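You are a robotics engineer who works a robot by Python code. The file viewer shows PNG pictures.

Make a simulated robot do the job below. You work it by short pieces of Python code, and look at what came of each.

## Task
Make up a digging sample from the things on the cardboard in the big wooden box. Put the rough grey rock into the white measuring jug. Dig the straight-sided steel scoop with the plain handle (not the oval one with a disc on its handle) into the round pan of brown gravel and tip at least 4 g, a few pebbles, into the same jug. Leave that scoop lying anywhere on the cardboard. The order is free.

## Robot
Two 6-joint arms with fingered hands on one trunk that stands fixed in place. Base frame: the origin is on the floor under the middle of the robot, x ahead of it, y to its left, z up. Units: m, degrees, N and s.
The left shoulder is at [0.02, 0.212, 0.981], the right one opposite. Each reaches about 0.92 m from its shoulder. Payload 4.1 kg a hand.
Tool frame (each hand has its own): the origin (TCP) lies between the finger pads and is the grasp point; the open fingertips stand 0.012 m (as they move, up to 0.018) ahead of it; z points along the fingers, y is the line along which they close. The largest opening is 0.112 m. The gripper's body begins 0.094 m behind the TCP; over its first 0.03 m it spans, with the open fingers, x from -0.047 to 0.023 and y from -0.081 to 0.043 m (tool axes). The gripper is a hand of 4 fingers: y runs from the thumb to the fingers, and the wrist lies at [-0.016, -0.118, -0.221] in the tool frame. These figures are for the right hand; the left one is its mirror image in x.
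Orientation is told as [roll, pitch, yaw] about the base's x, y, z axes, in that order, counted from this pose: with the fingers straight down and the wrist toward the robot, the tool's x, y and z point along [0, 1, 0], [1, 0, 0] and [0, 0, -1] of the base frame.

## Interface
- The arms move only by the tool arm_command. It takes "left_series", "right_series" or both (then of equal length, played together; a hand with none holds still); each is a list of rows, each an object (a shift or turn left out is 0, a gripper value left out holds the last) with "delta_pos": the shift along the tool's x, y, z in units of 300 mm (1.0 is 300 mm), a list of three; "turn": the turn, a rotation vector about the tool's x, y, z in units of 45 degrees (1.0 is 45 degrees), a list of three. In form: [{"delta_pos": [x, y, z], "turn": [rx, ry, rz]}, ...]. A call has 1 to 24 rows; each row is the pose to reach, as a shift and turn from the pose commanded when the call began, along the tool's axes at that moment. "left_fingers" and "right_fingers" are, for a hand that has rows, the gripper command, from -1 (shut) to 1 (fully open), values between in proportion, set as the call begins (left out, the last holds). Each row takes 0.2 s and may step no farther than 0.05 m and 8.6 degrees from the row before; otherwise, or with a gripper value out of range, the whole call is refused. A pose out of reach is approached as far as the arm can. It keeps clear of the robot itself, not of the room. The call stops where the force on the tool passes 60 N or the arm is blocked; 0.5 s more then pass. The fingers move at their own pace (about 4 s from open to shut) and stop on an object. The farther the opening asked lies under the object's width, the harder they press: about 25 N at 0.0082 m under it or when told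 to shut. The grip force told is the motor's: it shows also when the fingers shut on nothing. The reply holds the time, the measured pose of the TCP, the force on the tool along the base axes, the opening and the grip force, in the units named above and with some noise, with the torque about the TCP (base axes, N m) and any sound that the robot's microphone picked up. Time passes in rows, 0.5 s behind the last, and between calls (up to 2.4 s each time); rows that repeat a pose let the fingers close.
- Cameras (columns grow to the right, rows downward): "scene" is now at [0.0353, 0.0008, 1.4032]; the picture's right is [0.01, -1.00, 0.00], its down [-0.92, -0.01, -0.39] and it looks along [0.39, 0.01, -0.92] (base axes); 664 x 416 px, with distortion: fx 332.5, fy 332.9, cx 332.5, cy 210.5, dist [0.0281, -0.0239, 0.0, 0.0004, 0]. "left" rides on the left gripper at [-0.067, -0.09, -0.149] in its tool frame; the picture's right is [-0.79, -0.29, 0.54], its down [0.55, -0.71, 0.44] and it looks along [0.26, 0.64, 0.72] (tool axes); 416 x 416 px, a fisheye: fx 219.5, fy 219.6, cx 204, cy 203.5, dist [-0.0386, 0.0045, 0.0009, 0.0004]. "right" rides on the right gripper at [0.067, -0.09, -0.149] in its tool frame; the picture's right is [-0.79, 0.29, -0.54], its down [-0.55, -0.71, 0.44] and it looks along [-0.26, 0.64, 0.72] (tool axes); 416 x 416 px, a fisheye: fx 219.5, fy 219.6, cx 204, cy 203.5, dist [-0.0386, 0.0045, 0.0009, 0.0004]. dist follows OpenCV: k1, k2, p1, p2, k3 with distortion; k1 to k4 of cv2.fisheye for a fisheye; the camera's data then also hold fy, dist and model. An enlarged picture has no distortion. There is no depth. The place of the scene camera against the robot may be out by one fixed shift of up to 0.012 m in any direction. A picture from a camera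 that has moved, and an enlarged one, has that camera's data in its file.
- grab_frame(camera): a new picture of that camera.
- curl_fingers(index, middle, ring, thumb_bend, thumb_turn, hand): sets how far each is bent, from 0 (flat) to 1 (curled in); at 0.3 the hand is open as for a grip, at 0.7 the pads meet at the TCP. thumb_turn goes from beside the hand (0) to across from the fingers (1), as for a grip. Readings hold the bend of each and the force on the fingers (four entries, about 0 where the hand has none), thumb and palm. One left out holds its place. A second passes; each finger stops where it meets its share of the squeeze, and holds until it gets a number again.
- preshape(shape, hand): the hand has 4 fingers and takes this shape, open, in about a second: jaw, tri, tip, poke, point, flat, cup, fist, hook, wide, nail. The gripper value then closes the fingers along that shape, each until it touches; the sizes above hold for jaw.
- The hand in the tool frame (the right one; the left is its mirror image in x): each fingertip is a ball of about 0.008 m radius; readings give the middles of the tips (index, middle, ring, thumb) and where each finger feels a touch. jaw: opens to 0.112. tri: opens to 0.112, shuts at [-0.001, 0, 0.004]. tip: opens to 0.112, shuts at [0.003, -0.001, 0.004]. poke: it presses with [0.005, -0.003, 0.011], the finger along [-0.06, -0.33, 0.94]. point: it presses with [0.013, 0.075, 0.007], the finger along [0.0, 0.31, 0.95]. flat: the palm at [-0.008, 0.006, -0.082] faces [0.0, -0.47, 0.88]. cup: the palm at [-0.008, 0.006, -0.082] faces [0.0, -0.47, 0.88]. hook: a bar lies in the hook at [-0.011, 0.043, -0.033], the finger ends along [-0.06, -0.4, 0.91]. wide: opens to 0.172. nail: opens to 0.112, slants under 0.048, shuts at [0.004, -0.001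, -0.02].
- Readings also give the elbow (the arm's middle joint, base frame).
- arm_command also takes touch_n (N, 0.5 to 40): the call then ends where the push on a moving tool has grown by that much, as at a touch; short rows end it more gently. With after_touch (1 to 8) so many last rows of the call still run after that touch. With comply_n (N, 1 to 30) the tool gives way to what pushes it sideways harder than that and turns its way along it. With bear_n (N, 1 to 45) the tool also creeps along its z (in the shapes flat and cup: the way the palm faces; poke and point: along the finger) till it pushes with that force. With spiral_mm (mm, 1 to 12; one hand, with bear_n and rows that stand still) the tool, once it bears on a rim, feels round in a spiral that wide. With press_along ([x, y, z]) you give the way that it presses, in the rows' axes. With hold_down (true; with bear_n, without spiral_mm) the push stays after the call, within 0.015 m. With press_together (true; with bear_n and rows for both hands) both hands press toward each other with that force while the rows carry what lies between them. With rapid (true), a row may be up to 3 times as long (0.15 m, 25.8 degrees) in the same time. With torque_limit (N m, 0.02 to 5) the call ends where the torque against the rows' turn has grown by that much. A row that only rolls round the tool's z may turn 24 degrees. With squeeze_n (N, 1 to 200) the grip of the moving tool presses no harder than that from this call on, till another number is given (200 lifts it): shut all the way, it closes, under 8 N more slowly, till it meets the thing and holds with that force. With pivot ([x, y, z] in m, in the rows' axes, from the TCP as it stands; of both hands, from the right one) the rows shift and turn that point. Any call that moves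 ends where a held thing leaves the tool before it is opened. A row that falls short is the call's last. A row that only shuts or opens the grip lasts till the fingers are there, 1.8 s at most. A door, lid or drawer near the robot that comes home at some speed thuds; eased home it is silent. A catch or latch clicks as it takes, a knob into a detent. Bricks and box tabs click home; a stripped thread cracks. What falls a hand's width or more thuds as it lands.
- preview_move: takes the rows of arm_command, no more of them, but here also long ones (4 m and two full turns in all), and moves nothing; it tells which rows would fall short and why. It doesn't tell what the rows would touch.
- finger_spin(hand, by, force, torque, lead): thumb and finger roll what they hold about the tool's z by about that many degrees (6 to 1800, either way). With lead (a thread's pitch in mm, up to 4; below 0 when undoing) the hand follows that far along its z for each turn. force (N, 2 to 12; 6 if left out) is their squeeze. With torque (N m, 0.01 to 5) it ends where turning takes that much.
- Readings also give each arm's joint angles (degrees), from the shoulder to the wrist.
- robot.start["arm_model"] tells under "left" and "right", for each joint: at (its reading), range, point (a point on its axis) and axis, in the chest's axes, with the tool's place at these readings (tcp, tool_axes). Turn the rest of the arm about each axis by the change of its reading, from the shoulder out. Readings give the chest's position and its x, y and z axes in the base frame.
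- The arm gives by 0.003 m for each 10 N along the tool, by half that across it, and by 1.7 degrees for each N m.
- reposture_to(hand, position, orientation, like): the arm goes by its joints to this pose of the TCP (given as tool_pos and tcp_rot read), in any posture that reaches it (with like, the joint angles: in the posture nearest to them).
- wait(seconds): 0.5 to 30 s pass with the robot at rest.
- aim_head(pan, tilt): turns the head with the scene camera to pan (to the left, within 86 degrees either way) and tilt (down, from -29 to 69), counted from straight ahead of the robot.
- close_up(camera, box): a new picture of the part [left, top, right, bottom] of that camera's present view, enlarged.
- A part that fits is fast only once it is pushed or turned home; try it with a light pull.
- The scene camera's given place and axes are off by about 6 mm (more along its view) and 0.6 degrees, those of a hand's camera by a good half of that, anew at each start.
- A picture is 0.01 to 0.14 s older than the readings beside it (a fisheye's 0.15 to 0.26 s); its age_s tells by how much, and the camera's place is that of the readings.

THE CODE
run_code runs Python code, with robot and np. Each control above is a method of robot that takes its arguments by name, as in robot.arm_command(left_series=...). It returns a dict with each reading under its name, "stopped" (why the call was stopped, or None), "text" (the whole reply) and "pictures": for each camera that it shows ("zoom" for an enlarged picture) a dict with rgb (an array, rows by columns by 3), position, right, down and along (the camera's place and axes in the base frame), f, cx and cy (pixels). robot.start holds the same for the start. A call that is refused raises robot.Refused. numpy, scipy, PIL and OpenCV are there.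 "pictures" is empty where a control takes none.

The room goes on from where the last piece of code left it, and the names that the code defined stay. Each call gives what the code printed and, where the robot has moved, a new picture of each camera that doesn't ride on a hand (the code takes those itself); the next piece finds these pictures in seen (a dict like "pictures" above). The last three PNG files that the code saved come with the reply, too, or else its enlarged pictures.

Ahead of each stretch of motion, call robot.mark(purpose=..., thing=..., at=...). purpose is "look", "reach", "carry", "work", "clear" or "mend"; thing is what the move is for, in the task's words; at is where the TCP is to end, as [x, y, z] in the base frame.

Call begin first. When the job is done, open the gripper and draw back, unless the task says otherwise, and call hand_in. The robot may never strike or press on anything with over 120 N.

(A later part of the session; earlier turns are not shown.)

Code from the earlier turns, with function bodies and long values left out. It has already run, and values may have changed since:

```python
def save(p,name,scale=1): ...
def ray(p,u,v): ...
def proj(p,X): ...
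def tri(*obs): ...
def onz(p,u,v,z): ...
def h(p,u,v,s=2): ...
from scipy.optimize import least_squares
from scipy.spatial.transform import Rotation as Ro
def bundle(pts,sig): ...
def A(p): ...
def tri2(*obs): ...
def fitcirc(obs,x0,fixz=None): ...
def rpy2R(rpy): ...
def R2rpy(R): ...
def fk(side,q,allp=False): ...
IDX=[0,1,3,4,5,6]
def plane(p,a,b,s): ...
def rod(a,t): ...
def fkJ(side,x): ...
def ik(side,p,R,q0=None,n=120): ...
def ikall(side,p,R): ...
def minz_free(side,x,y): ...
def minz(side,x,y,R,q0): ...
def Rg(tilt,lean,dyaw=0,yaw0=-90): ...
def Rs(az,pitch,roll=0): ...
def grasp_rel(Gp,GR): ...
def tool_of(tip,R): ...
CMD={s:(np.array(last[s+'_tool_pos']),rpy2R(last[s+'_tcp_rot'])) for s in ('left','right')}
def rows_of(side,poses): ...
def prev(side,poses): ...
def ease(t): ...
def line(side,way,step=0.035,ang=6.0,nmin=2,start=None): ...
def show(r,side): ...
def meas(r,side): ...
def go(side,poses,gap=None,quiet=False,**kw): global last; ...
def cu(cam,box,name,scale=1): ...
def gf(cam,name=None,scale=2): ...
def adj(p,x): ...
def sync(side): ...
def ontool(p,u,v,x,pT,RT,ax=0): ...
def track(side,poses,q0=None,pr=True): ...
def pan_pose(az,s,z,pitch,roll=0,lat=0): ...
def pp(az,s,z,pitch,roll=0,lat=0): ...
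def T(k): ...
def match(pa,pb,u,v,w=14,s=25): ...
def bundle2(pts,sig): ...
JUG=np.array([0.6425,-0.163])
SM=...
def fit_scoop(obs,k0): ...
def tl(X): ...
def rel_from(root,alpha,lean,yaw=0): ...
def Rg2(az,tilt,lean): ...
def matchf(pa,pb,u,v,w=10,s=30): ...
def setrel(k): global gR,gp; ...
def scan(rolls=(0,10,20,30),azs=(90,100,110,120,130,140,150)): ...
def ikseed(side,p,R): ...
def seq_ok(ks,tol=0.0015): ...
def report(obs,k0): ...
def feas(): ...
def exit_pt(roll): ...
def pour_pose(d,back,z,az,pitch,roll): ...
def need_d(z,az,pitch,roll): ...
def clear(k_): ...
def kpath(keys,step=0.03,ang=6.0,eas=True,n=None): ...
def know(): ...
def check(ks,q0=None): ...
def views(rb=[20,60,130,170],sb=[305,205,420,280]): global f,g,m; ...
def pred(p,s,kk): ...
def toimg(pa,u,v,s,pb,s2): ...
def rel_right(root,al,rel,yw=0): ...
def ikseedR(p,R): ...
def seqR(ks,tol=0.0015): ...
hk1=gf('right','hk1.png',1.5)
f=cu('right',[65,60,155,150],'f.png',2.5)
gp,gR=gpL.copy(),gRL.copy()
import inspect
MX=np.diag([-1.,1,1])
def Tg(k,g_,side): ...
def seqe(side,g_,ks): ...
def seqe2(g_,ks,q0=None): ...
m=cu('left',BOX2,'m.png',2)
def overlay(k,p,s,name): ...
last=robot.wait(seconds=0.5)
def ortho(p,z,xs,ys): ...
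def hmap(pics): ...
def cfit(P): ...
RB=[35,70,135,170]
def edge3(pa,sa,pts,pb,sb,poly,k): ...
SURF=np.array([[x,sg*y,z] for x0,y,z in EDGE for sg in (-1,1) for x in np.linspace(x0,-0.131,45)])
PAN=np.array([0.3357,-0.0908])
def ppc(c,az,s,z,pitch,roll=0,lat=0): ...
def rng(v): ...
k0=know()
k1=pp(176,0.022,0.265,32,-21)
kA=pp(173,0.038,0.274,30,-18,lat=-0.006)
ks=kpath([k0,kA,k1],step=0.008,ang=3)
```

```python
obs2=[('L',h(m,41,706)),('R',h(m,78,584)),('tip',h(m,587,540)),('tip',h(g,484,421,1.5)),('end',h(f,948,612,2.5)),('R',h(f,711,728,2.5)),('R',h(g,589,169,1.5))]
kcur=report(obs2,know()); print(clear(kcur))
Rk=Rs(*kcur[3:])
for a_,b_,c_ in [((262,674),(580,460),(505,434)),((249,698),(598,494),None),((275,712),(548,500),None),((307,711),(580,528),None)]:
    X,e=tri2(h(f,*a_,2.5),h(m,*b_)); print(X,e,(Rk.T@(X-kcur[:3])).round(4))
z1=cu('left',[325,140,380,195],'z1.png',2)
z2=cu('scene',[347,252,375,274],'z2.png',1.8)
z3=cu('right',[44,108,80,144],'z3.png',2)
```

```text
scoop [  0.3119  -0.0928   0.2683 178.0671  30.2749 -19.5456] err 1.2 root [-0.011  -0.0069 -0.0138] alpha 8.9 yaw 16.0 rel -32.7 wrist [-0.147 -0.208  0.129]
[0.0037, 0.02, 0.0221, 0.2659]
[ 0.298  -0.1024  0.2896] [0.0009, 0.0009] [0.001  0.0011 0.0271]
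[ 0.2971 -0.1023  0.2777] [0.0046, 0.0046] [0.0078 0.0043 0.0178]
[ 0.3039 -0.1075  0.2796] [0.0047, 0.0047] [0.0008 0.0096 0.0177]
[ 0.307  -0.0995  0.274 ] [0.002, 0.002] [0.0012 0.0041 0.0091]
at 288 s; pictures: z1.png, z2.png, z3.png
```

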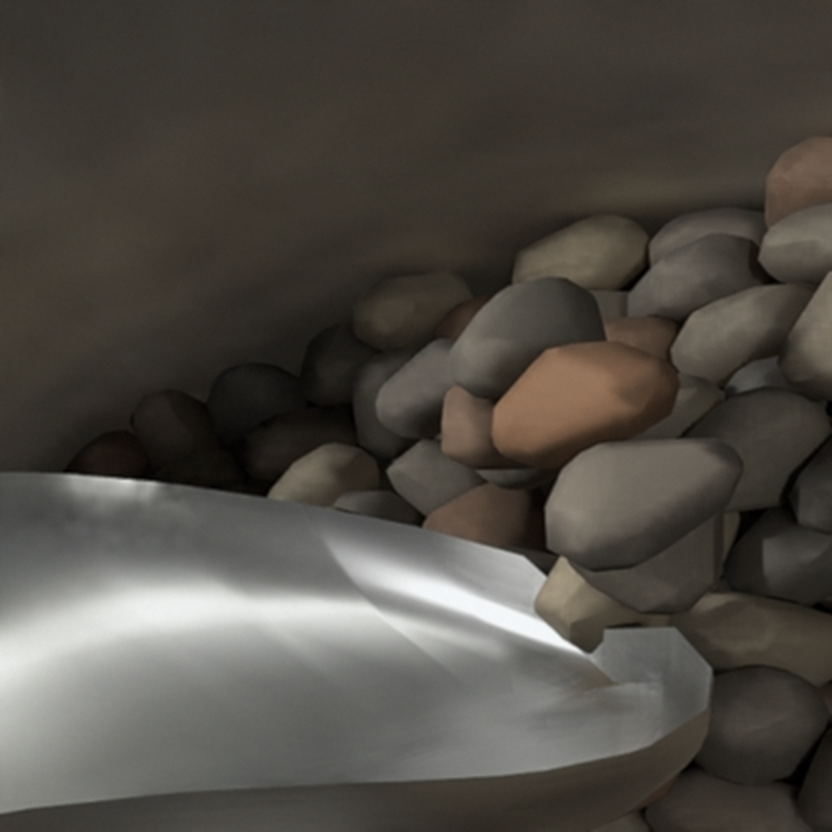

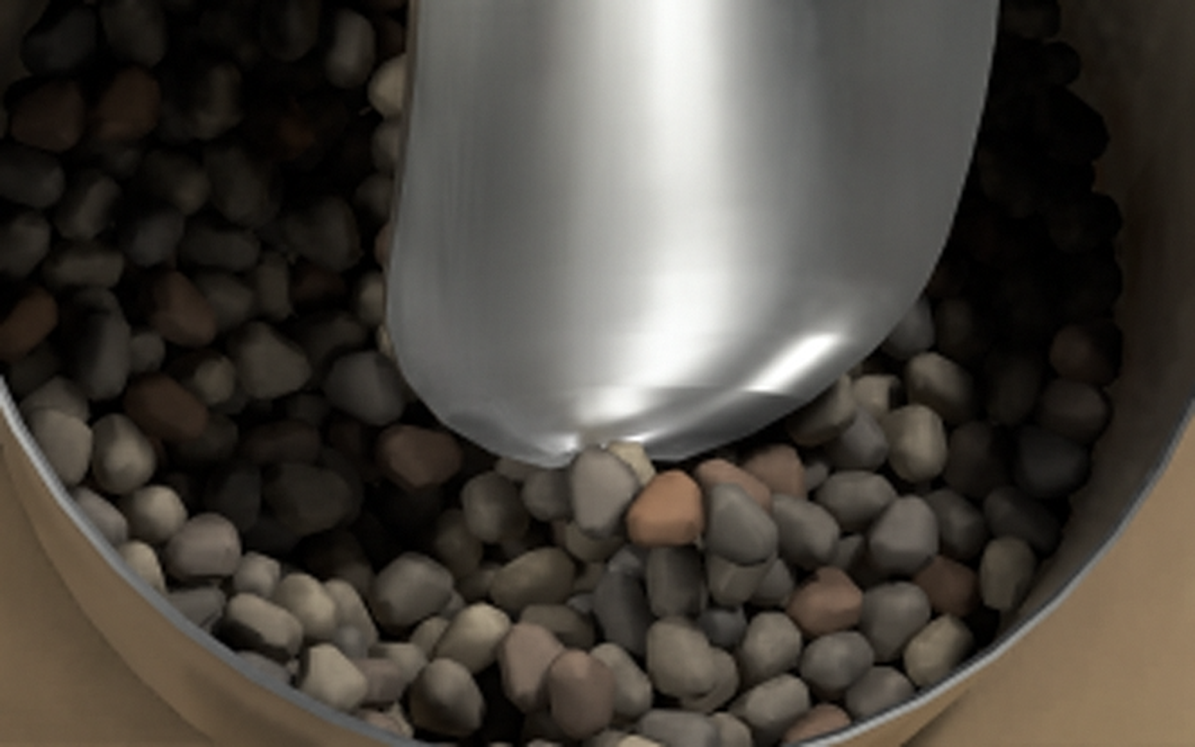

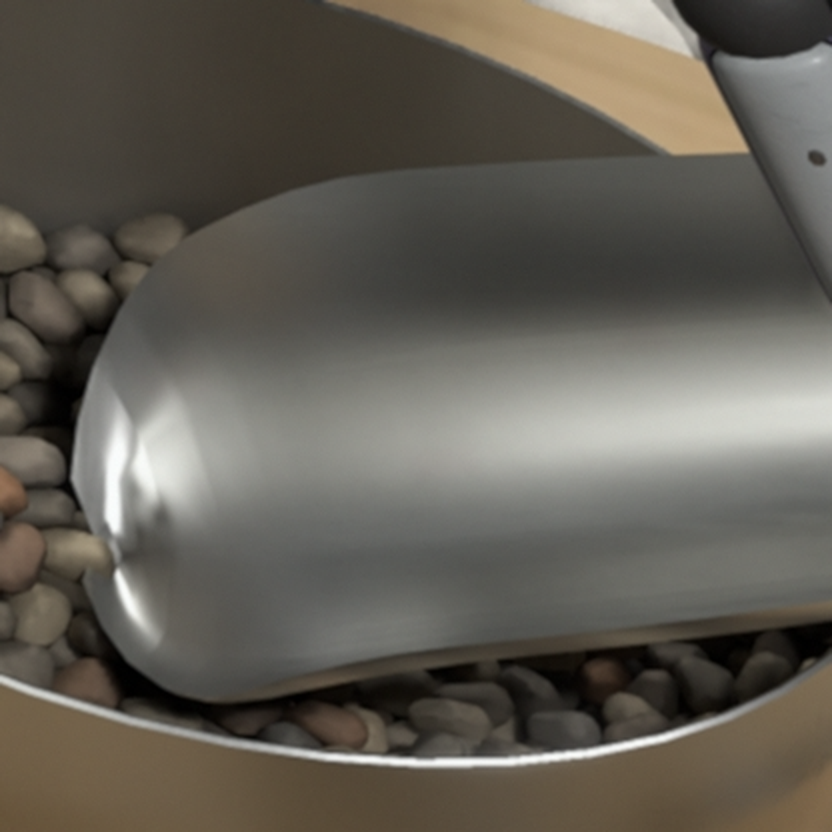

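```python
for n,a_,b_ in [('grey1',(603,490),(640,503)),('orange',(667,510),(585,405)),('grey2',(742,525),(527,338)),('pinkA',(730,484),(475,425)),('pinkB',(775,472),(485,520)),('beige',(632,462),(590,603)),('under',(548,492),(665,570)),('under2',(590,535),(665,570)),('b2',(590,540),(755,630)),('b3',(533,580),(755,630)),('g3',(672,580),(770,450)),('g4',(805,530),(420,385)),('pk',(825,600),(635,340)),('g5',(677,657),(740,330))]:
    X,e=tri2(h(z2,*a_,1.8),h(z1,*b_)); print(n,X,e,(Rk.T@(X-kcur[:3])).round(4))
z3=cu('right',[40,110,74,144],'z3.png',2)
z4=cu('left',[340,150,376,186],'z4.png',2)
```

```text
grey1 [ 0.3005 -0.0941  0.2866] [0.0012, 0.0012] [ 0.0006 -0.0056  0.0208]
orange [ 0.2976 -0.1015  0.2891] [0.0013, 0.0013] [0.0016 0.0003 0.0266]
grey2 [ 0.2962 -0.1105  0.2881] [0.0013, 0.0013] [0.0031 0.0089 0.0294]
pinkA [ 0.3021 -0.1096  0.2849] [0.0016, 0.0016] [-0.0004  0.0098  0.0236]
pinkB [ 0.3074 -0.1166  0.2666] [0.0008, 0.0008] [0.0041 0.0224 0.0084]
beige [ 0.307  -0.0987  0.274 ] [0.0012, 0.0012] [0.0012 0.0033 0.0089]
under [ 0.3016 -0.0881  0.2863] [0.0026, 0.0026] [-0.     -0.011   0.0181]
under2 [ 0.3001 -0.0943  0.2763] [0.004, 0.004] [ 0.0061 -0.0025  0.0127]
b2 [ 0.3008 -0.0948  0.2645] [0.0025, 0.0025] [0.0114 0.0015 0.0029]
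b3 [ 0.2978 -0.0887  0.2708] [0.0062, 0.0062] [ 0.011  -0.0065  0.0076]
g3 [ 0.2929 -0.1034  0.2708] [0.0008, 0.0008] [0.0148 0.0067 0.0146]
g4 [ 0.3    -0.1196  0.2797] [0.0038, 0.0038] [0.0038 0.0205 0.0236]
pk [ 0.2913 -0.1221  0.2671] [0.0006, 0.0006] [0.0175 0.0253 0.0183]
g5 [ 0.2853 -0.1048  0.2791] [0.0047, 0.0047] [0.0172 0.0046 0.0255]
at 291 s; pictures: z3.png, z4.png
```

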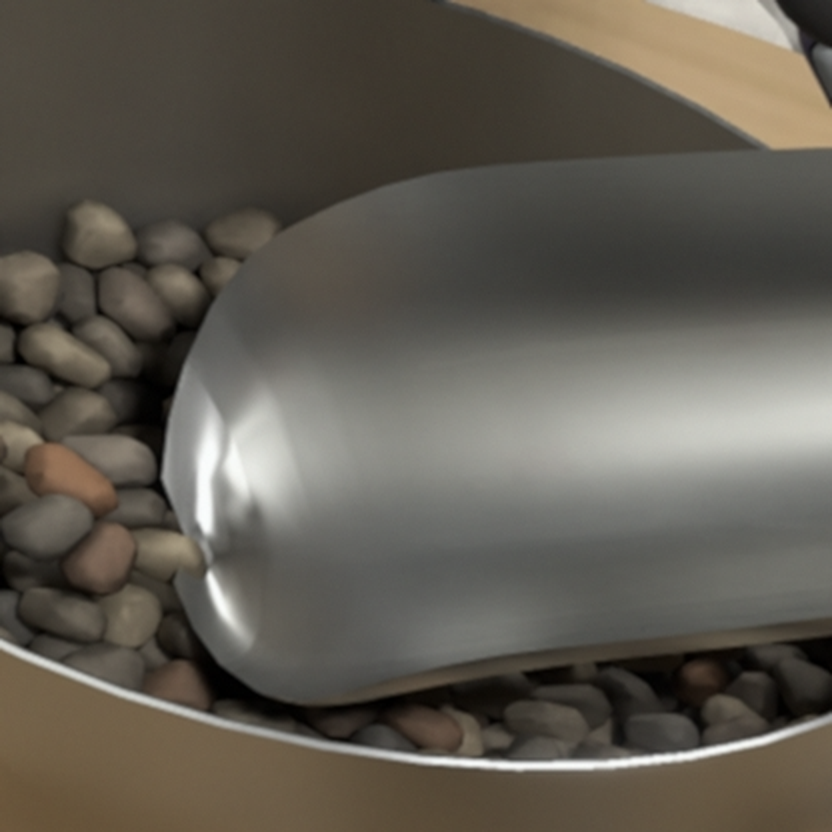

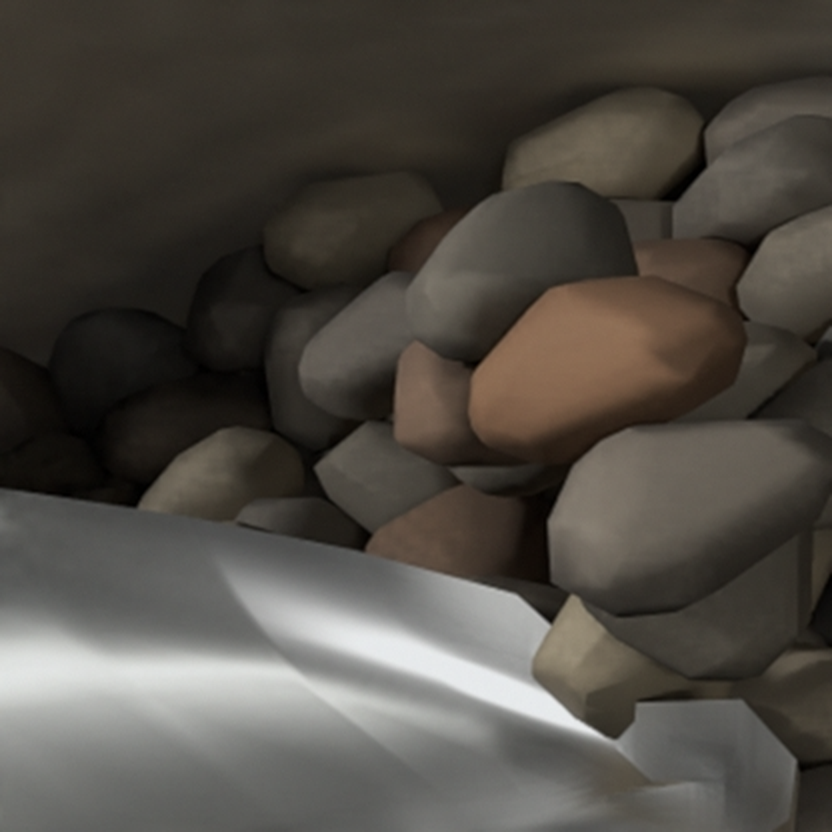

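```python
robot.mark(purpose='clear',thing='straight-sided steel scoop',at=[0.45,0.13,0.47])
r=robot.curl_fingers(hand='left',index=0.54,middle=0.55,thumb_bend=0.55); last=r; show(r,'left')
r=robot.curl_fingers(hand='right',index=0.54,middle=0.55,ring=0.91,thumb_bend=0.55,thumb_turn=1.0); last=r; show(r,'right')
views(RB,[305,195,420,285])
```

```text
t 291.9 stopped None
  left_tool_pos [0.433, -0.1101, 0.3425]
  left_tcp_rot [24.0, -16.9, -86.8]
  left_force [-0.5, -0.6, 0.6]
  left_mean force [-0.01, 0.09, -0.28]
  left_wrist_torque [0.0, -0.02, -0.01]
  left_finger_gap 0.0427
  left_gripper_force 0.0
  left_shape fingers
  left_bend [0.57, 0.55, 0.92, 0.57, 1.0]
  left_finger forces [0.0, 0.1, 0.1, 0.0, 0.0, 0.0]
  left_fingertips [[-0.0078, 0.0263, 0.0042], [0.0102, 0.0291, 0.0036], [0.0277, -0.0249, -0.0401], [0.0021, -0.0297, 0.0029]]
  left_joint angles [-4.6, 117.6, 0.0, 75.4, -42.0, -49.9, -53.4]
t 293.2 stopped None
  right_tool_pos [0.5004, -0.4188, 0.5185]
  right_tcp_rot [0.2, -0.2, 55.0]
  right_force [-0.4, 0.6, -0.4]
  right_mean force [0.13, -0.07, -0.19]
  right_wrist_torque [-0.03, -0.03, 0.03]
  right_finger_gap 0.0626
  right_gripper_force 0.1
  right_shape fingers
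  right_bend [0.89, 0.91, 0.94, 0.87, 0.18]
  right_finger forces [0.0, 0.0, 0.0, 0.0, 0.1, 0.0]
  right_fingertips [[0.0061, -0.011, -0.0337], [-0.0108, -0.0179, -0.0332], [-0.0266, -0.0249, -0.0426], [0.0769, 0.0217, -0.0387]]
  right_joint angles [45.8, 70.5, 0.0, 81.5, -131.9, -30.9, 33.0]
at 294 s; pictures: scene, m.png, f.png, g.png
```

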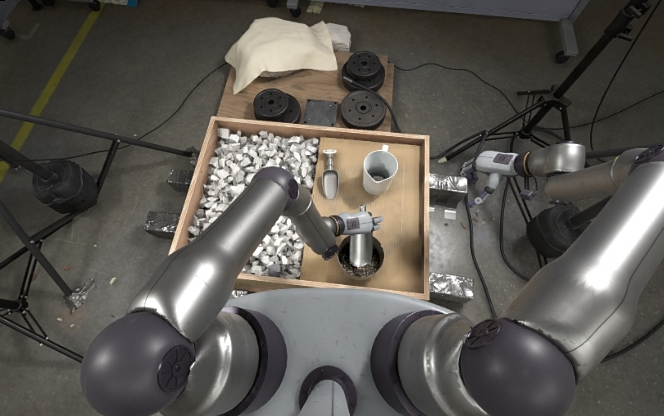

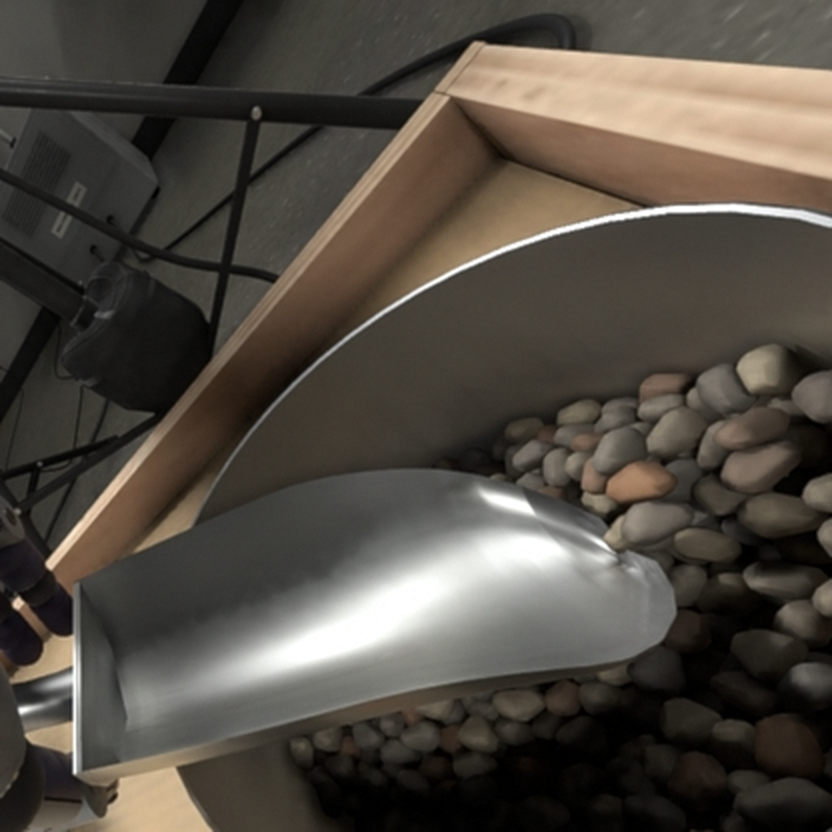

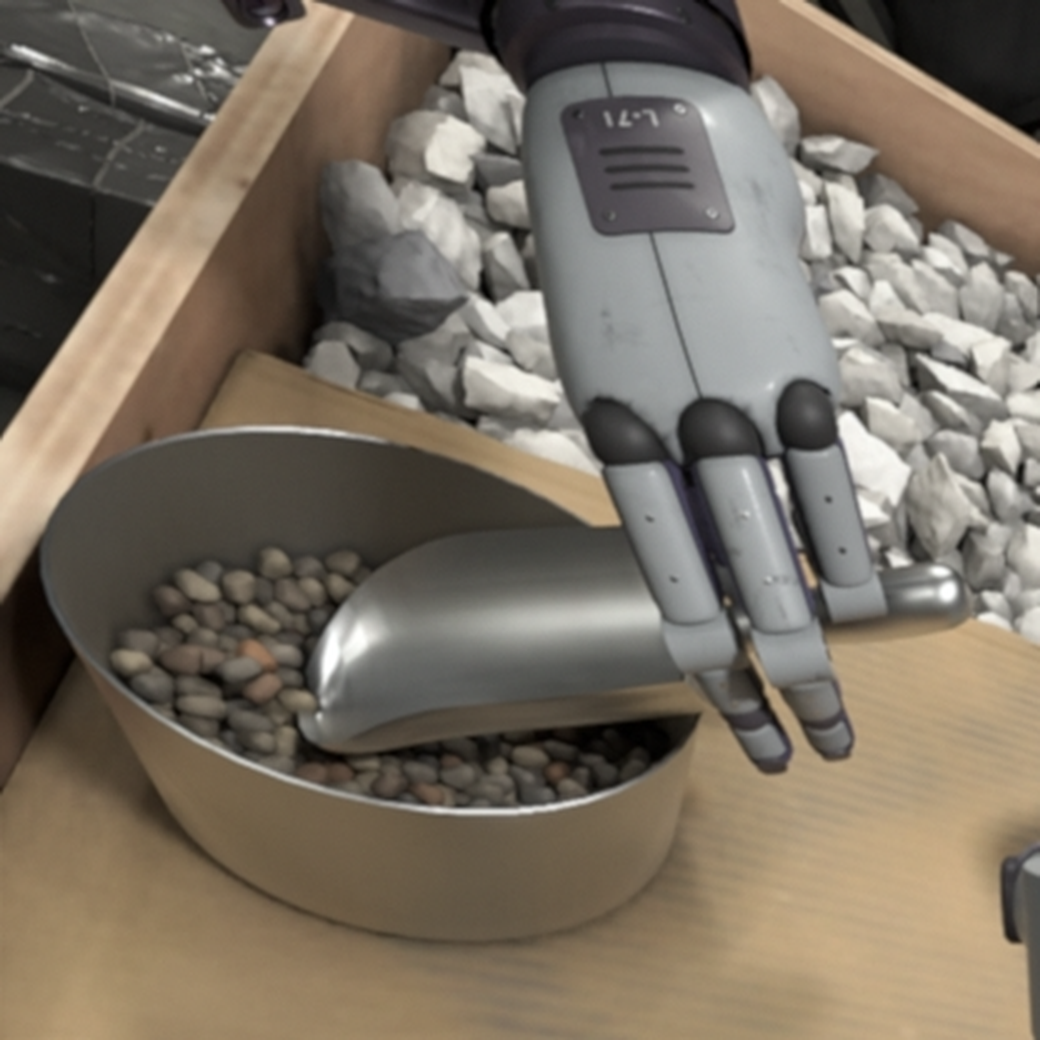

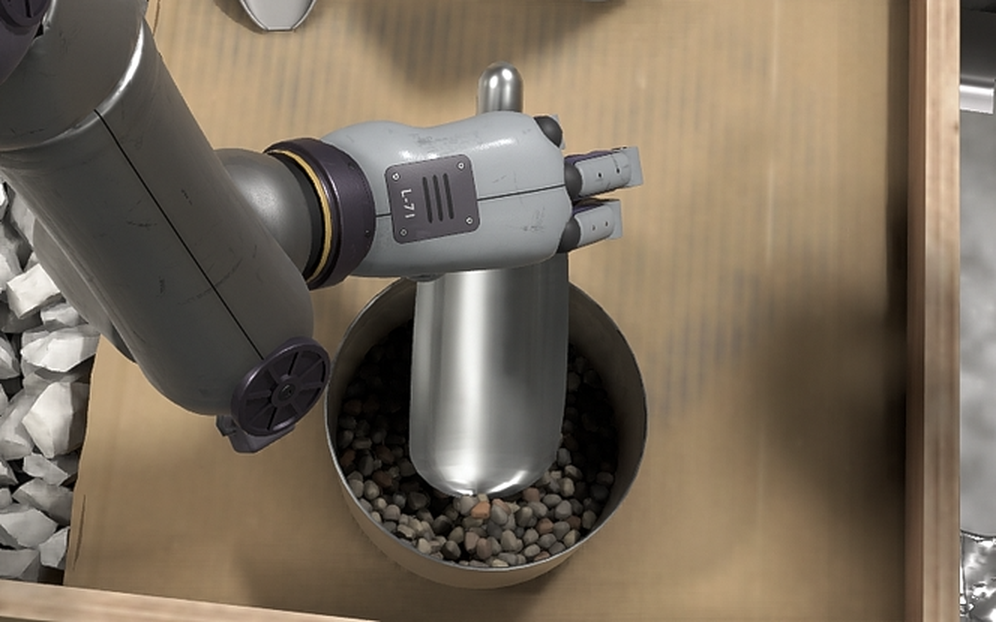

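```python
obs=[('L',h(m,77,774)),('R',h(m,77,584)),('tip',h(m,620,552)),('tip',h(g,480,496,1.5)),('end',h(f,939,594,2.5)),('end',h(g,501,83,1.5)),('R',h(f,690,679,2.5)),('tip',h(f,309,706,2.5))]
kfree=report(obs,kcur); print(clear(kfree)); obs_free=obs
sync('left'); p0,R0=CMD['left']; Rk=Rs(*kfree[3:])
p1=p0-0.045*R0[:,2]-0.008*Rk[:,0]
pL=np.array([0.47,0.17,0.47]); RL=rpy2R([15,-5,-80])
ps=line('left',[(p1,R0),(pL,RL)],step=0.03,ang=5)
track('left',ps)
for p_,R_ in [(p0,R0)]+ps[:5]: print([(Rk.T@(p_+R_@np.array(t_)-kfree[:3])).round(3).tolist() for t_ in last['left_fingertips']])
cam=pL+RL@[-0.067,-0.09,-0.149]; al=RL@np.array([0.26,0.64,0.72])
for X in ([0.27,-0.09,0.27],[0.42,-0.09,0.34],[*JUG,0.38]):
    d=np.array(X)-cam; print(cam.round(3),np.linalg.norm(d).round(3),np.degrees(np.arccos(d@al/np.linalg.norm(d))).round(),np.degrees(np.arcsin(-d[2]/np.linalg.norm(d))).round(),(RL.T@d/np.linalg.norm(d)).round(2))
```

```text
scoop [  0.3096  -0.0911   0.264  179.1076  30.3384  -2.8724] err 1.0 root [-0.0134 -0.0161 -0.0141] alpha 9.9 yaw 13.6 rel -16.5 wrist [-0.154 -0.16   0.184]
[0.0054, 0.0183, 0.0183, 0.263]
[ 0.427 -0.107  0.361] [ -5.8 114.5  81.5 -39.4 -52.4 -55.7] 0.0
[ 0.422 -0.101  0.382] [ -6.5 111.   88.  -37.4 -54.9 -57.8] 0.0
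[ 0.421 -0.094  0.392] [ -4.9 108.6  90.8 -40.6 -53.8 -59.4] 0.0
[ 0.421 -0.085  0.402] [ -2.4 106.   93.  -46.3 -50.9 -60.9] 0.0
[ 0.421 -0.074  0.411] [  0.3 103.3  94.9 -53.  -47.5 -61.7] 0.0
[ 0.422 -0.061  0.421] [  3.1 100.6  96.2 -60.9 -43.7 -61.4] 0.0
[ 0.422 -0.046  0.43 ] [  6.1  98.   96.9 -70.6 -39.7 -59.5] 0.0
[ 0.424 -0.029  0.438] [  9.4  95.7  96.7 -82.6 -36.1 -55.2] 0.0
[ 0.425 -0.011  0.446] [ 12.9  93.8  95.1 -98.  -33.5 -47.7] 0.0
[0.428 0.009 0.452] [  16.4   92.6   91.6 -116.3  -33.2  -37. ] 0.0
[0.432 0.03  0.457] [  19.1   92.    86.2 -133.9  -36.2  -26.1] 0.0
[0.436 0.052 0.462] [  20.9   91.7   80.1 -147.3  -41.5  -18.6] 0.0
[0.441 0.075 0.465] [  22.    91.8   73.8 -156.9  -47.7  -14.6] 0.0
[0.447 0.097 0.467] [  22.8   92.2   67.4 -163.8  -54.2  -12.9] 0.0
[0.453 0.118 0.469] [  24.7   91.    67.8 -164.   -54.5  -17.3] 0.0168
[0.459 0.138 0.47 ] [  26.5   89.9   68.1 -164.   -54.5  -21.5] 0.0324
[0.465 0.156 0.47 ] [  28.    89.1   68.1 -164.   -54.5  -25. ] 0.0457
[0.47 0.17 0.47] [  29.2   88.5   68.1 -164.   -54.3  -27.9] 0.0562
[[-0.143, 0.048, 0.012], [-0.162, 0.043, 0.009], [-0.171, -0.023, 0.034], [-0.142, -0.011, -0.005]]
[[-0.148, 0.043, 0.031], [-0.167, 0.039, 0.028], [-0.176, -0.027, 0.053], [-0.147, -0.015, 0.014]]
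[[-0.153, 0.037, 0.052], [-0.172, 0.033, 0.048], [-0.181, -0.033, 0.073], [-0.152, -0.021, 0.034]]
[[-0.156, 0.029, 0.061], [-0.175, 0.026, 0.058], [-0.187, -0.041, 0.082], [-0.158, -0.029, 0.043]]
[[-0.159, 0.019, 0.07], [-0.178, 0.017, 0.067], [-0.194, -0.049, 0.089], [-0.165, -0.038, 0.05]]
[[-0.161, 0.006, 0.079], [-0.18, 0.006, 0.076], [-0.202, -0.059, 0.096], [-0.172, -0.049, 0.056]]
[0.532 0.32  0.562] 0.567 5.0 31.0 [0.25 0.59 0.77]
[0.532 0.32  0.562] 0.479 18.0 28.0 [0.44 0.4  0.8 ]
[0.532 0.32  0.562] 0.528 45.0 20.0 [ 0.64 -0.01  0.77]
at 294 s; pictures: none, as the robot has not moved
```

```python
pa=p0+Rk@np.array([-0.003,-0.012,0.006]); p1=p0+Rk@np.array([-0.008,-0.022,0.045])
pL=np.array([0.44,0.16,0.49]); RL=rpy2R([6,0,-55])
ps=[(pa,R0)]+line('left',[(p1,R0),(pL,RL)],step=0.028,ang=5,start=(pa,R0))
o=track('left',ps)
for p_,R_ in [(p0,R0)]+ps[:5]: print([(Rk.T@(p_+R_@np.array(t_)-kfree[:3])).round(3).tolist() for t_ in last['left_fingertips']])
cam=pL+RL@[-0.067,-0.09,-0.149]; al=RL@np.array([0.26,0.64,0.72])
for X in ([0.27,-0.09,0.27],[0.42,-0.09,0.34],[*JUG,0.38]):
    d=np.array(X)-cam; print(cam.round(3),np.linalg.norm(d).round(3),np.degrees(np.arccos(d@al/np.linalg.norm(d))).round(),np.degrees(np.arcsin(-d[2]/np.linalg.norm(d))).round(),(RL.T@d/np.linalg.norm(d)).round(2))
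if max(e for q,e in o)<0.001:
    robot.mark(purpose='clear',thing='straight-sided steel scoop',at=[float(v) for v in pL])
    r=go('left',ps); lf=gf('left','lf.png'); print(last['right_bend'],last['right_fingertips'])
```

```text
[ 0.432 -0.098  0.35 ] [ -3.3 115.8  78.5 -42.2 -50.8 -54.9] 0.0
[ 0.424 -0.096  0.366] [ -4.3 113.   84.4 -39.9 -53.3 -57.3] 0.0
[ 0.417 -0.091  0.385] [ -4.9 110.   90.5 -38.  -55.8 -59.4] 0.0
[ 0.417 -0.083  0.399] [ -2.9 106.6  93.8 -42.8 -53.2 -60.6] 0.0
[ 0.417 -0.071  0.414] [ -0.3 102.8  96.8 -49.4 -49.4 -61.2] 0.0
[ 0.417 -0.054  0.43 ] [  2.9  98.9  99.4 -57.7 -44.9 -60.6] 0.0
[ 0.418 -0.034  0.445] [  6.6  95.  101.1 -68.5 -40.1 -57.9] 0.0
[ 0.42  -0.009  0.458] [ 10.9  91.5 101.5 -82.8 -35.7 -51.8] 0.0
[0.422 0.019 0.47 ] [  15.8   88.8   99.8 -101.9  -33.   -41. ] 0.0
[0.425 0.05  0.478] [  20.6   87.1   95.1 -123.8  -34.1  -26.7] 0.0
[0.428 0.081 0.484] [  24.    86.3   88.5 -141.5  -39.3  -15.2] 0.0
[0.432 0.111 0.488] [  26.2   86.1   81.7 -152.9  -46.1   -8.8] 0.0
[0.437 0.138 0.49 ] [  27.8   86.4   75.4 -160.2  -52.7   -5.9] 0.0
[0.44 0.16 0.49] [  29.    86.8   70.7 -164.   -57.4   -5.3] 0.0022
[[-0.143, 0.048, 0.012], [-0.162, 0.043, 0.009], [-0.171, -0.023, 0.034], [-0.142, -0.011, -0.005]]
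[[-0.146, 0.036, 0.018], [-0.165, 0.031, 0.015], [-0.174, -0.035, 0.04], [-0.145, -0.023, 0.001]]
[[-0.148, 0.032, 0.037], [-0.166, 0.028, 0.033], [-0.176, -0.038, 0.058], [-0.146, -0.026, 0.019]]
[[-0.151, 0.026, 0.056], [-0.169, 0.022, 0.053], [-0.179, -0.044, 0.078], [-0.149, -0.032, 0.039]]
[[-0.156, 0.017, 0.069], [-0.175, 0.014, 0.066], [-0.188, -0.052, 0.089], [-0.158, -0.041, 0.05]]
[[-0.161, 0.004, 0.083], [-0.18, 0.002, 0.079], [-0.199, -0.063, 0.1], [-0.168, -0.053, 0.062]]
[0.45  0.324 0.579] 0.547 12.0 34.0 [0.07 0.61 0.79]
[0.45  0.324 0.579] 0.479 12.0 30.0 [0.34 0.48 0.81]
[0.45  0.324 0.579] 0.56 35.0 21.0 [0.65 0.19 0.73]
at 294 s; pictures: none, as the robot has not moved
```

```python
pL=np.array([0.40,0.10,0.53]); RL=rpy2R([8,3,-62])
ps=[(pa,R0)]+line('left',[(p1,R0),(pL,RL)],step=0.028,ang=5,start=(pa,R0))
o=track('left',ps,pr=False); print(o[-1],max(e for q,e in o),max(q[5] for q,e in o))
if max(e for q,e in o)<0.001:
    robot.mark(purpose='clear',thing='straight-sided steel scoop',at=[float(v) for v in pL])
    r=go('left',ps); lf=gf('left','lf.png'); print(last['right_bend'],last['right_fingertips'])
    f=cu('right',RB,'f.png',2.5); g=cu('scene',[305,195,420,285],'g.png',1.5)
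```

```text
(array([  20.6,   79.9,    0. ,   89.3, -164. ,  -45.4,   -4. ]), 0.0039) 0.0039 -29.9
at 294 s; pictures: none, as the robot has not moved
```

```python
for rp in ([12,-3,-62],[15,-3,-58],[18,-5,-58]):
    RL=rpy2R(rp)
    ps=[(pa,R0)]+line('left',[(p1,R0),(pL,RL)],step=0.028,ang=5,start=(pa,R0))
    o=track('left',ps,pr=False); print(rp,o[-1],max(e for q,e in o),max(q[5] for q,e in o))
    if max(e for q,e in o)<0.001 and o[-1][0][4]>-158: break
if max(e for q,e in o)<0.001:
    robot.mark(purpose='clear',thing='straight-sided steel scoop',at=[float(v) for v in pL])
    r=go('left',ps); lf=gf('left','lf.png'); print(last['right_bend'],last['right_fingertips'])
    f=cu('right',RB,'f.png',2.5); g=cu('scene',[305,195,420,285],'g.png',1.5)
```

```text
[12, -3, -62] (array([  22.1,   78.3,    0. ,   94.8, -159.5,  -39.5,  -14.9]), 0.0) 0.0 -29.0
[15, -3, -58] (array([  22.2,   76.3,    0. ,  102.2, -151.1,  -30.8,  -21.6]), 0.0) 0.0 -25.8
t 297.7 stopped None
  left_tool_pos [0.3985, 0.1024, 0.5294]
  left_tcp_rot [28.0, -2.1, -144.8]
  left_force [-0.1, 0.2, -0.8]
  left_wrist_torque [-0.01, 0.02, -0.01]
  left_finger_gap 0.046
  left_gripper_force 0.1
  left_shape fingers
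  left_bend [0.54, 0.55, 0.92, 0.55, 1.0]
  left_finger forces [0.0, 0.1, 0.1, 0.1, 0.0, 0.0]
  left_fingertips [[-0.0093, 0.0301, 0.0029], [0.0102, 0.0291, 0.0036], [0.0277, -0.0249, -0.0401], [0.0021, -0.0297, 0.0029]]
  left_joint angles [22.5, 76.2, 0.0, 102.6, -150.7, -30.6, -22.3]
  left joints allow a turn about the tool's z of [10.0, -310.0]
  cmd [0.4  0.1  0.53] [ 15.  -3. -58.]
[0.54, 0.55, 0.91, 0.55, 1.0] [[0.0097, 0.0301, 0.0053], [-0.0109, 0.0293, 0.0055], [-0.0276, -0.0252, -0.0372], [-0.0001, -0.0305, 0.0041]]
at 299 s; pictures: scene, lf.png, f.png, g.png
```

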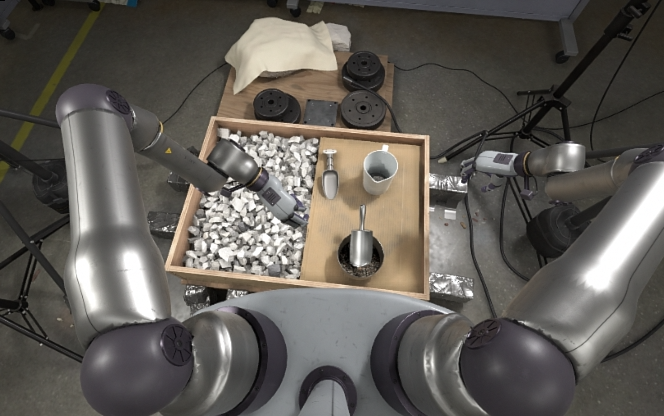

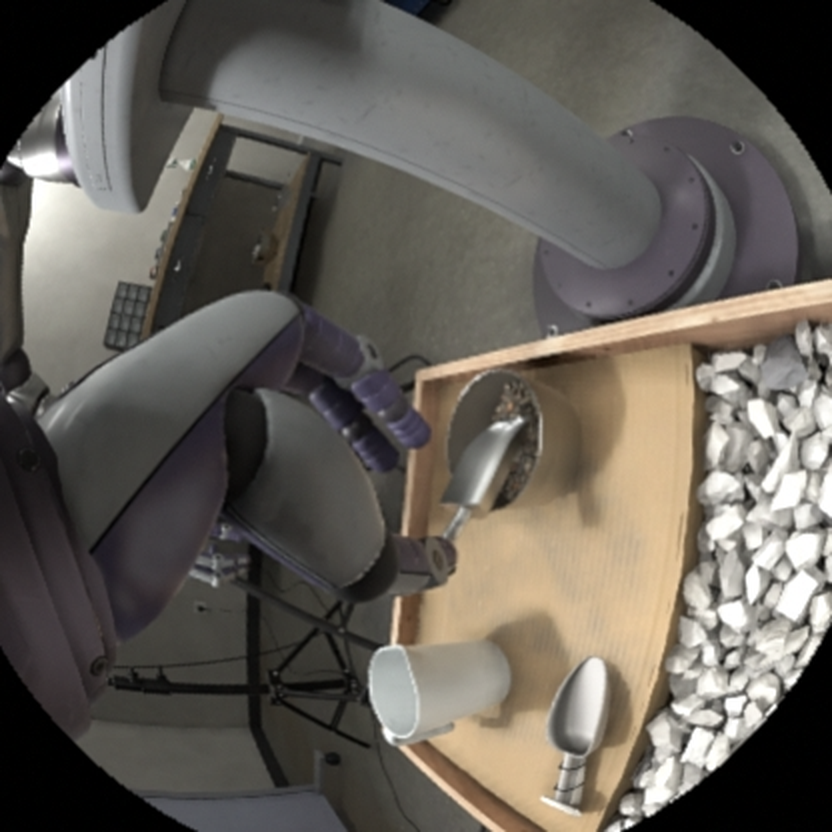

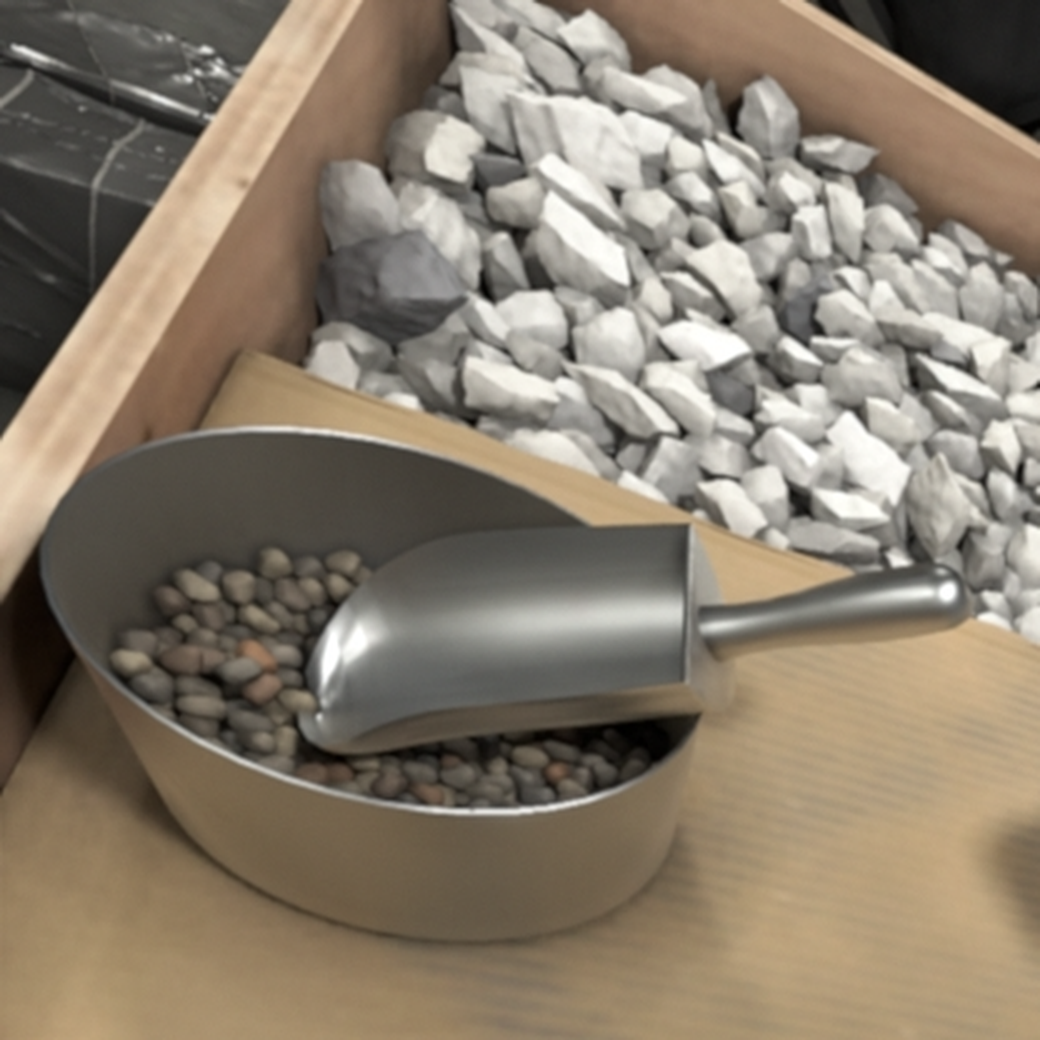

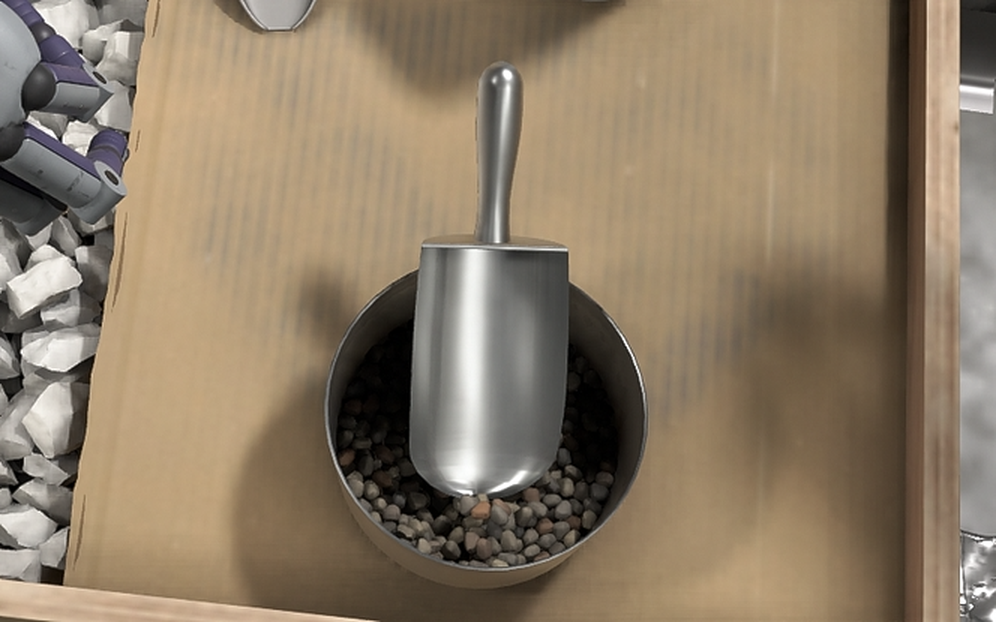

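```python
q=np.array(last['left_joint angles']); o_=fkJ('left',np.radians(q[IDX])); print(o_[0],R2rpy(o_[1])); print(o_[1].round(3)); print(RL.round(3)); print(meas(last,'left')[1].round(3))
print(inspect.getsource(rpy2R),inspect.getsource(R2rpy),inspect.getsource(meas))
print(lf['position'],lf['along'], pL+RL@[-0.067,-0.09,-0.149], RL@[0.26,0.64,0.72])
print(last['text'])
```

```text
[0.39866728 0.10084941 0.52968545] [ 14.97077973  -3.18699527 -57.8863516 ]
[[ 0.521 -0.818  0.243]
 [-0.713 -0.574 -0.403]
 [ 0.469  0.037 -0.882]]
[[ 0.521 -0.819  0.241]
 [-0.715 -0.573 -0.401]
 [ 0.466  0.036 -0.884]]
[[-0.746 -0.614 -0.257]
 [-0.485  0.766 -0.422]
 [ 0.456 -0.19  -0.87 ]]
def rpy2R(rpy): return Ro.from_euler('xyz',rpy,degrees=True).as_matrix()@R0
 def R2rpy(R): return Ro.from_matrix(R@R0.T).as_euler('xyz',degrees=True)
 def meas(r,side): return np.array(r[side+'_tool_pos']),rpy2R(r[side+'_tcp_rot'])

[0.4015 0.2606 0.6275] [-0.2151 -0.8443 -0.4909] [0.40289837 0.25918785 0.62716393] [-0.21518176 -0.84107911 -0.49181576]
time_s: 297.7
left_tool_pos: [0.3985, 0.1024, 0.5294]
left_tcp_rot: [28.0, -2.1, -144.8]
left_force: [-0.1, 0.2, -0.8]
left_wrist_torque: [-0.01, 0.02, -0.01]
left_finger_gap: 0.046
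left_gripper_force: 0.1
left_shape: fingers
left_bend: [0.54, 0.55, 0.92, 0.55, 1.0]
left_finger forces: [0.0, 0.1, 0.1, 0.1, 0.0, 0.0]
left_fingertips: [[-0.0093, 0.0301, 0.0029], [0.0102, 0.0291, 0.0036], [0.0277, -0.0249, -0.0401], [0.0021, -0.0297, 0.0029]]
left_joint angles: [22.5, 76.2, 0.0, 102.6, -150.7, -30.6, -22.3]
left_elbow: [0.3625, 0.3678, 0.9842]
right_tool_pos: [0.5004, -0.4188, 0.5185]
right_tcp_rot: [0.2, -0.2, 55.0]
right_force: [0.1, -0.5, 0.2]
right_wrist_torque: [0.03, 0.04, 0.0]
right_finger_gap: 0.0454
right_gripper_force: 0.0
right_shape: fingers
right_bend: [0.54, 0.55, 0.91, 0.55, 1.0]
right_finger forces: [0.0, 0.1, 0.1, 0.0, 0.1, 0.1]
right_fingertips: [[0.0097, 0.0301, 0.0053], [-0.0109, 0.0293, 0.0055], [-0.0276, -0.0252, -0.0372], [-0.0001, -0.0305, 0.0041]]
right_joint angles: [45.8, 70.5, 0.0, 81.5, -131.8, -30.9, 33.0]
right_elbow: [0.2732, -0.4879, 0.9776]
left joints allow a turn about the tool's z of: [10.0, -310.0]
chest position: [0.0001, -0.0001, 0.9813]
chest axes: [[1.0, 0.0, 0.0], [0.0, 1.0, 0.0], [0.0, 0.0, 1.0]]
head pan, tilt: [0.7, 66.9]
at 299 s; pictures: none, as the robot has not moved
```

```python
R0=np.array([[0.,1,0],[1,0,0],[0,0,-1]])
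print(R2rpy(o_[1]).round(1), R2rpy(fkJ('right',np.radians(np.array(last['right_joint angles'])[IDX]))[1]).round(1))
SIDE='right'
def know():
    p,RT=CMD[SIDE]; R=RT@gR.T; a=Ro.from_matrix(R).as_euler('ZYX',degrees=True); a[0]%=360
    return np.array([*(p-R@gp),*a])
def setrel(k):
    global gp,gR
    pT,RT=meas(last,SIDE); Rk=Rs(*k[3:]); gp=Rk.T@(pT-k[:3]); gR=Rk.T@RT
def report(obs,k0):
    def res(k):
        R=Rs(*k[3:]); out=[]
        for n,(p,u,v) in obs:
            X=k[:3]+R@SM[n]; o,d=ray(A(p),u,v); out+=list(np.cross(X-o,d)*(1000 if p['cam']=='r' else 500))
        return np.array(out)
    s=least_squares(res,np.array(k0,float),x_scale=[.001]*3+[1]*3); k=s.x; e=np.abs(s.fun).max().round(1)
    setrel(k); pT,RT=meas(last,SIDE); Rk=Rs(*k[3:])
    tl_={n:MX@(RT.T@(k[:3]+Rk@SM[n]-pT)) for n in SM}; d=tl_['end']-tl_['root']
    print('scoop',k.round(4),'err',e,'root(mirrored)',tl_['root'].round(4),'alpha %.1f yaw %.1f rel %.1f'%(np.degrees(np.arcsin(-d[2]/np.linalg.norm(d))),np.degrees(np.arctan2(d[1],d[0])),np.degrees(np.arcsin(gR[1,2]))),'wrist',(gp+gR@[-0.016,-0.118,-0.221]).round(3))
    return k
def clear(k_):
    R=Rs(*k_[3:]); t=np.array(k_[:3]); p,RT=T(k_)
    X=t+SURF@R.T; rr=np.hypot(*(X[:,:2]-PAN).T)
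    def dist(rr,z):
        zz=np.clip(z,0.243,0.3176); return np.hypot(rr-(0.071+(zz-0.243)/0.0746*0.005),z-zz)
    F=p+np.array(last[SIDE+'_fingertips'])@RT.T
    H=t+np.linspace(SM['root'],SM['end'],20)@R.T
    return [round(float(v),4) for v in (dist(rr,X[:,2]).min(),dist(np.hypot(*(F[:,:2]-PAN).T),F[:,2]).min()-0.009,dist(np.hypot(*(H[:,:2]-PAN).T),H[:,2]).min()-0.009,X[:,2].min())]
def check(ks,q0=None):
    o=track(SIDE,[T(k_) for k_ in ks],q0=q0,pr=False)
    for k_,(q,e) in zip(ks,o): print(np.array(k_[:3]).round(3),np.array(k_[3:]).round(0),q[IDX],e,clear(k_))
    return o[-1][0]
obs=[('L',h(f,692,524,2.5)),('R',h(f,686,682,2.5)),('root',h(f,706,623,2.5)),('end',h(f,939,594,2.5)),('tip',h(f,309,706,2.5)),('L',h(g,421,246,1.5)),('R',h(g,570,250,1.5)),('end',h(g,501,83,1.5)),('tip',h(g,480,496,1.5))]
kfree=report(obs+obs_free[:3],kfree); obs_free=obs+obs_free[:3]
g_=rel_from([-0.0225,-0.0005,-0.0105+0.0225*np.tan(np.radians(17))],17,6,3)
pG,RG=Tg(kfree,g_,'right'); Rk=Rs(*kfree[3:])
sync('right')
pPre=pG-0.05*RG[:,2]-0.003*Rk[:,0]
ps=line('right',[(pPre+np.array([0,-0.02,0.04]),RG),(pPre,RG)],step=0.03,ang=5)
track('right',ps+[(pG,RG)])
print(R2rpy(RG),[(Rk.T@(pG+RG@np.array(t_)-kfree[:3])).round(3).tolist() for t_ in last['right_fingertips']])
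```

```text
[  28.    -2.1 -144.9] [ 0.2 -0.3 55. ]
scoop [  0.3078  -0.0911   0.2644 179.1795  29.9905  -2.5538] err 2.7 root(mirrored) [-0.2579  0.2157  0.1755] alpha 35.9 yaw 34.1 rel 1.9 wrist [-0.362  0.417  0.358]
[ 0.493 -0.395  0.518] [  43.9   69.    89.2 -122.1  -26.7   22. ] 0.0
[ 0.483 -0.366  0.517] [  40.8   67.7   97.6 -106.2  -23.1    5.2] 0.0
[ 0.472 -0.332  0.515] [ 36.5  67.2 104.7 -86.8 -21.7 -14.3] 0.0
[ 0.461 -0.297  0.51 ] [ 32.   67.9 109.6 -69.4 -22.6 -31.7] 0.0
[ 0.451 -0.262  0.504] [ 27.6  69.6 112.9 -55.9 -25.  -45.5] 0.0
[ 0.441 -0.228  0.495] [ 23.6  72.  114.9 -46.3 -28.  -55.8] 0.0
[ 0.434 -0.197  0.485] [ 20.   75.  115.8 -39.6 -31.1 -63.4] 0.0
[ 0.428 -0.169  0.473] [ 16.7  78.3 115.6 -35.  -33.9 -69.1] 0.0
[ 0.424 -0.145  0.46 ] [ 14.   81.6 114.5 -32.  -36.  -73.4] 0.0
[ 0.422 -0.125  0.448] [ 11.7  84.7 112.9 -30.2 -37.4 -76.6] 0.0
[ 0.422 -0.109  0.435] [ 10.   87.4 110.8 -29.1 -38.1 -78.7] 0.0
[ 0.422 -0.099  0.415] [  9.4  90.9 107.2 -28.8 -38.1 -78.3] 0.0
[ 0.422 -0.092  0.397] [  9.4  93.8 103.8 -29.1 -37.7 -77.9] 0.0
[ 0.435 -0.095  0.349] [ 12.6 100.5  92.2 -34.8 -33.1 -74.7] 0.0
[-19.15890366   2.0025762   84.61776252] [[-0.143, -0.029, 0.002], [-0.164, -0.026, -0.001], [-0.185, 0.025, 0.043], [-0.15, 0.032, 0.009]]
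at 299 s; pictures: none, as the robot has not moved
```

```python
robot.mark(purpose='reach',thing='straight-sided steel scoop',at=[float(v) for v in pG])
r=go('right',ps)
BOXR=[23,70,223,270]; LB=[205,170,305,270]; SB=[305,195,420,285]
def views(lb=None,sb=None):
    global m,f,g
    m=cu('right',BOXR,'m.png',2); f=cu('left',lb or LB,'f.png',2); g=cu('scene',sb or SB,'g.png',1.5)
views()
```

```text
t 301.7 stopped None
  right_tool_pos [0.4192, -0.0925, 0.3972]
  right_tcp_rot [-19.1, 2.1, 84.7]
  right_force [-0.2, 0.0, 0.5]
  right_wrist_torque [0.0, -0.01, -0.01]
  right_finger_gap 0.0454
  right_gripper_force 0.1
  right_shape fingers
  right_bend [0.54, 0.55, 0.91, 0.55, 1.0]
  right_finger forces [0.0, 0.0, 0.0, 0.0, 0.1, 0.0]
  right_fingertips [[0.0097, 0.0301, 0.0053], [-0.0109, 0.0293, 0.0055], [-0.0276, -0.0252, -0.0372], [-0.0001, -0.0305, 0.0041]]
  right_joint angles [9.3, 93.7, 0.0, 104.0, -28.9, -37.6, -78.0]
  right joints allow a turn about the tool's z of [130.0, -50.0]
  cmd [ 0.4215 -0.0917  0.3973] [-19.2   2.   84.6]
at 303 s; pictures: scene, m.png, f.png, g.png
```

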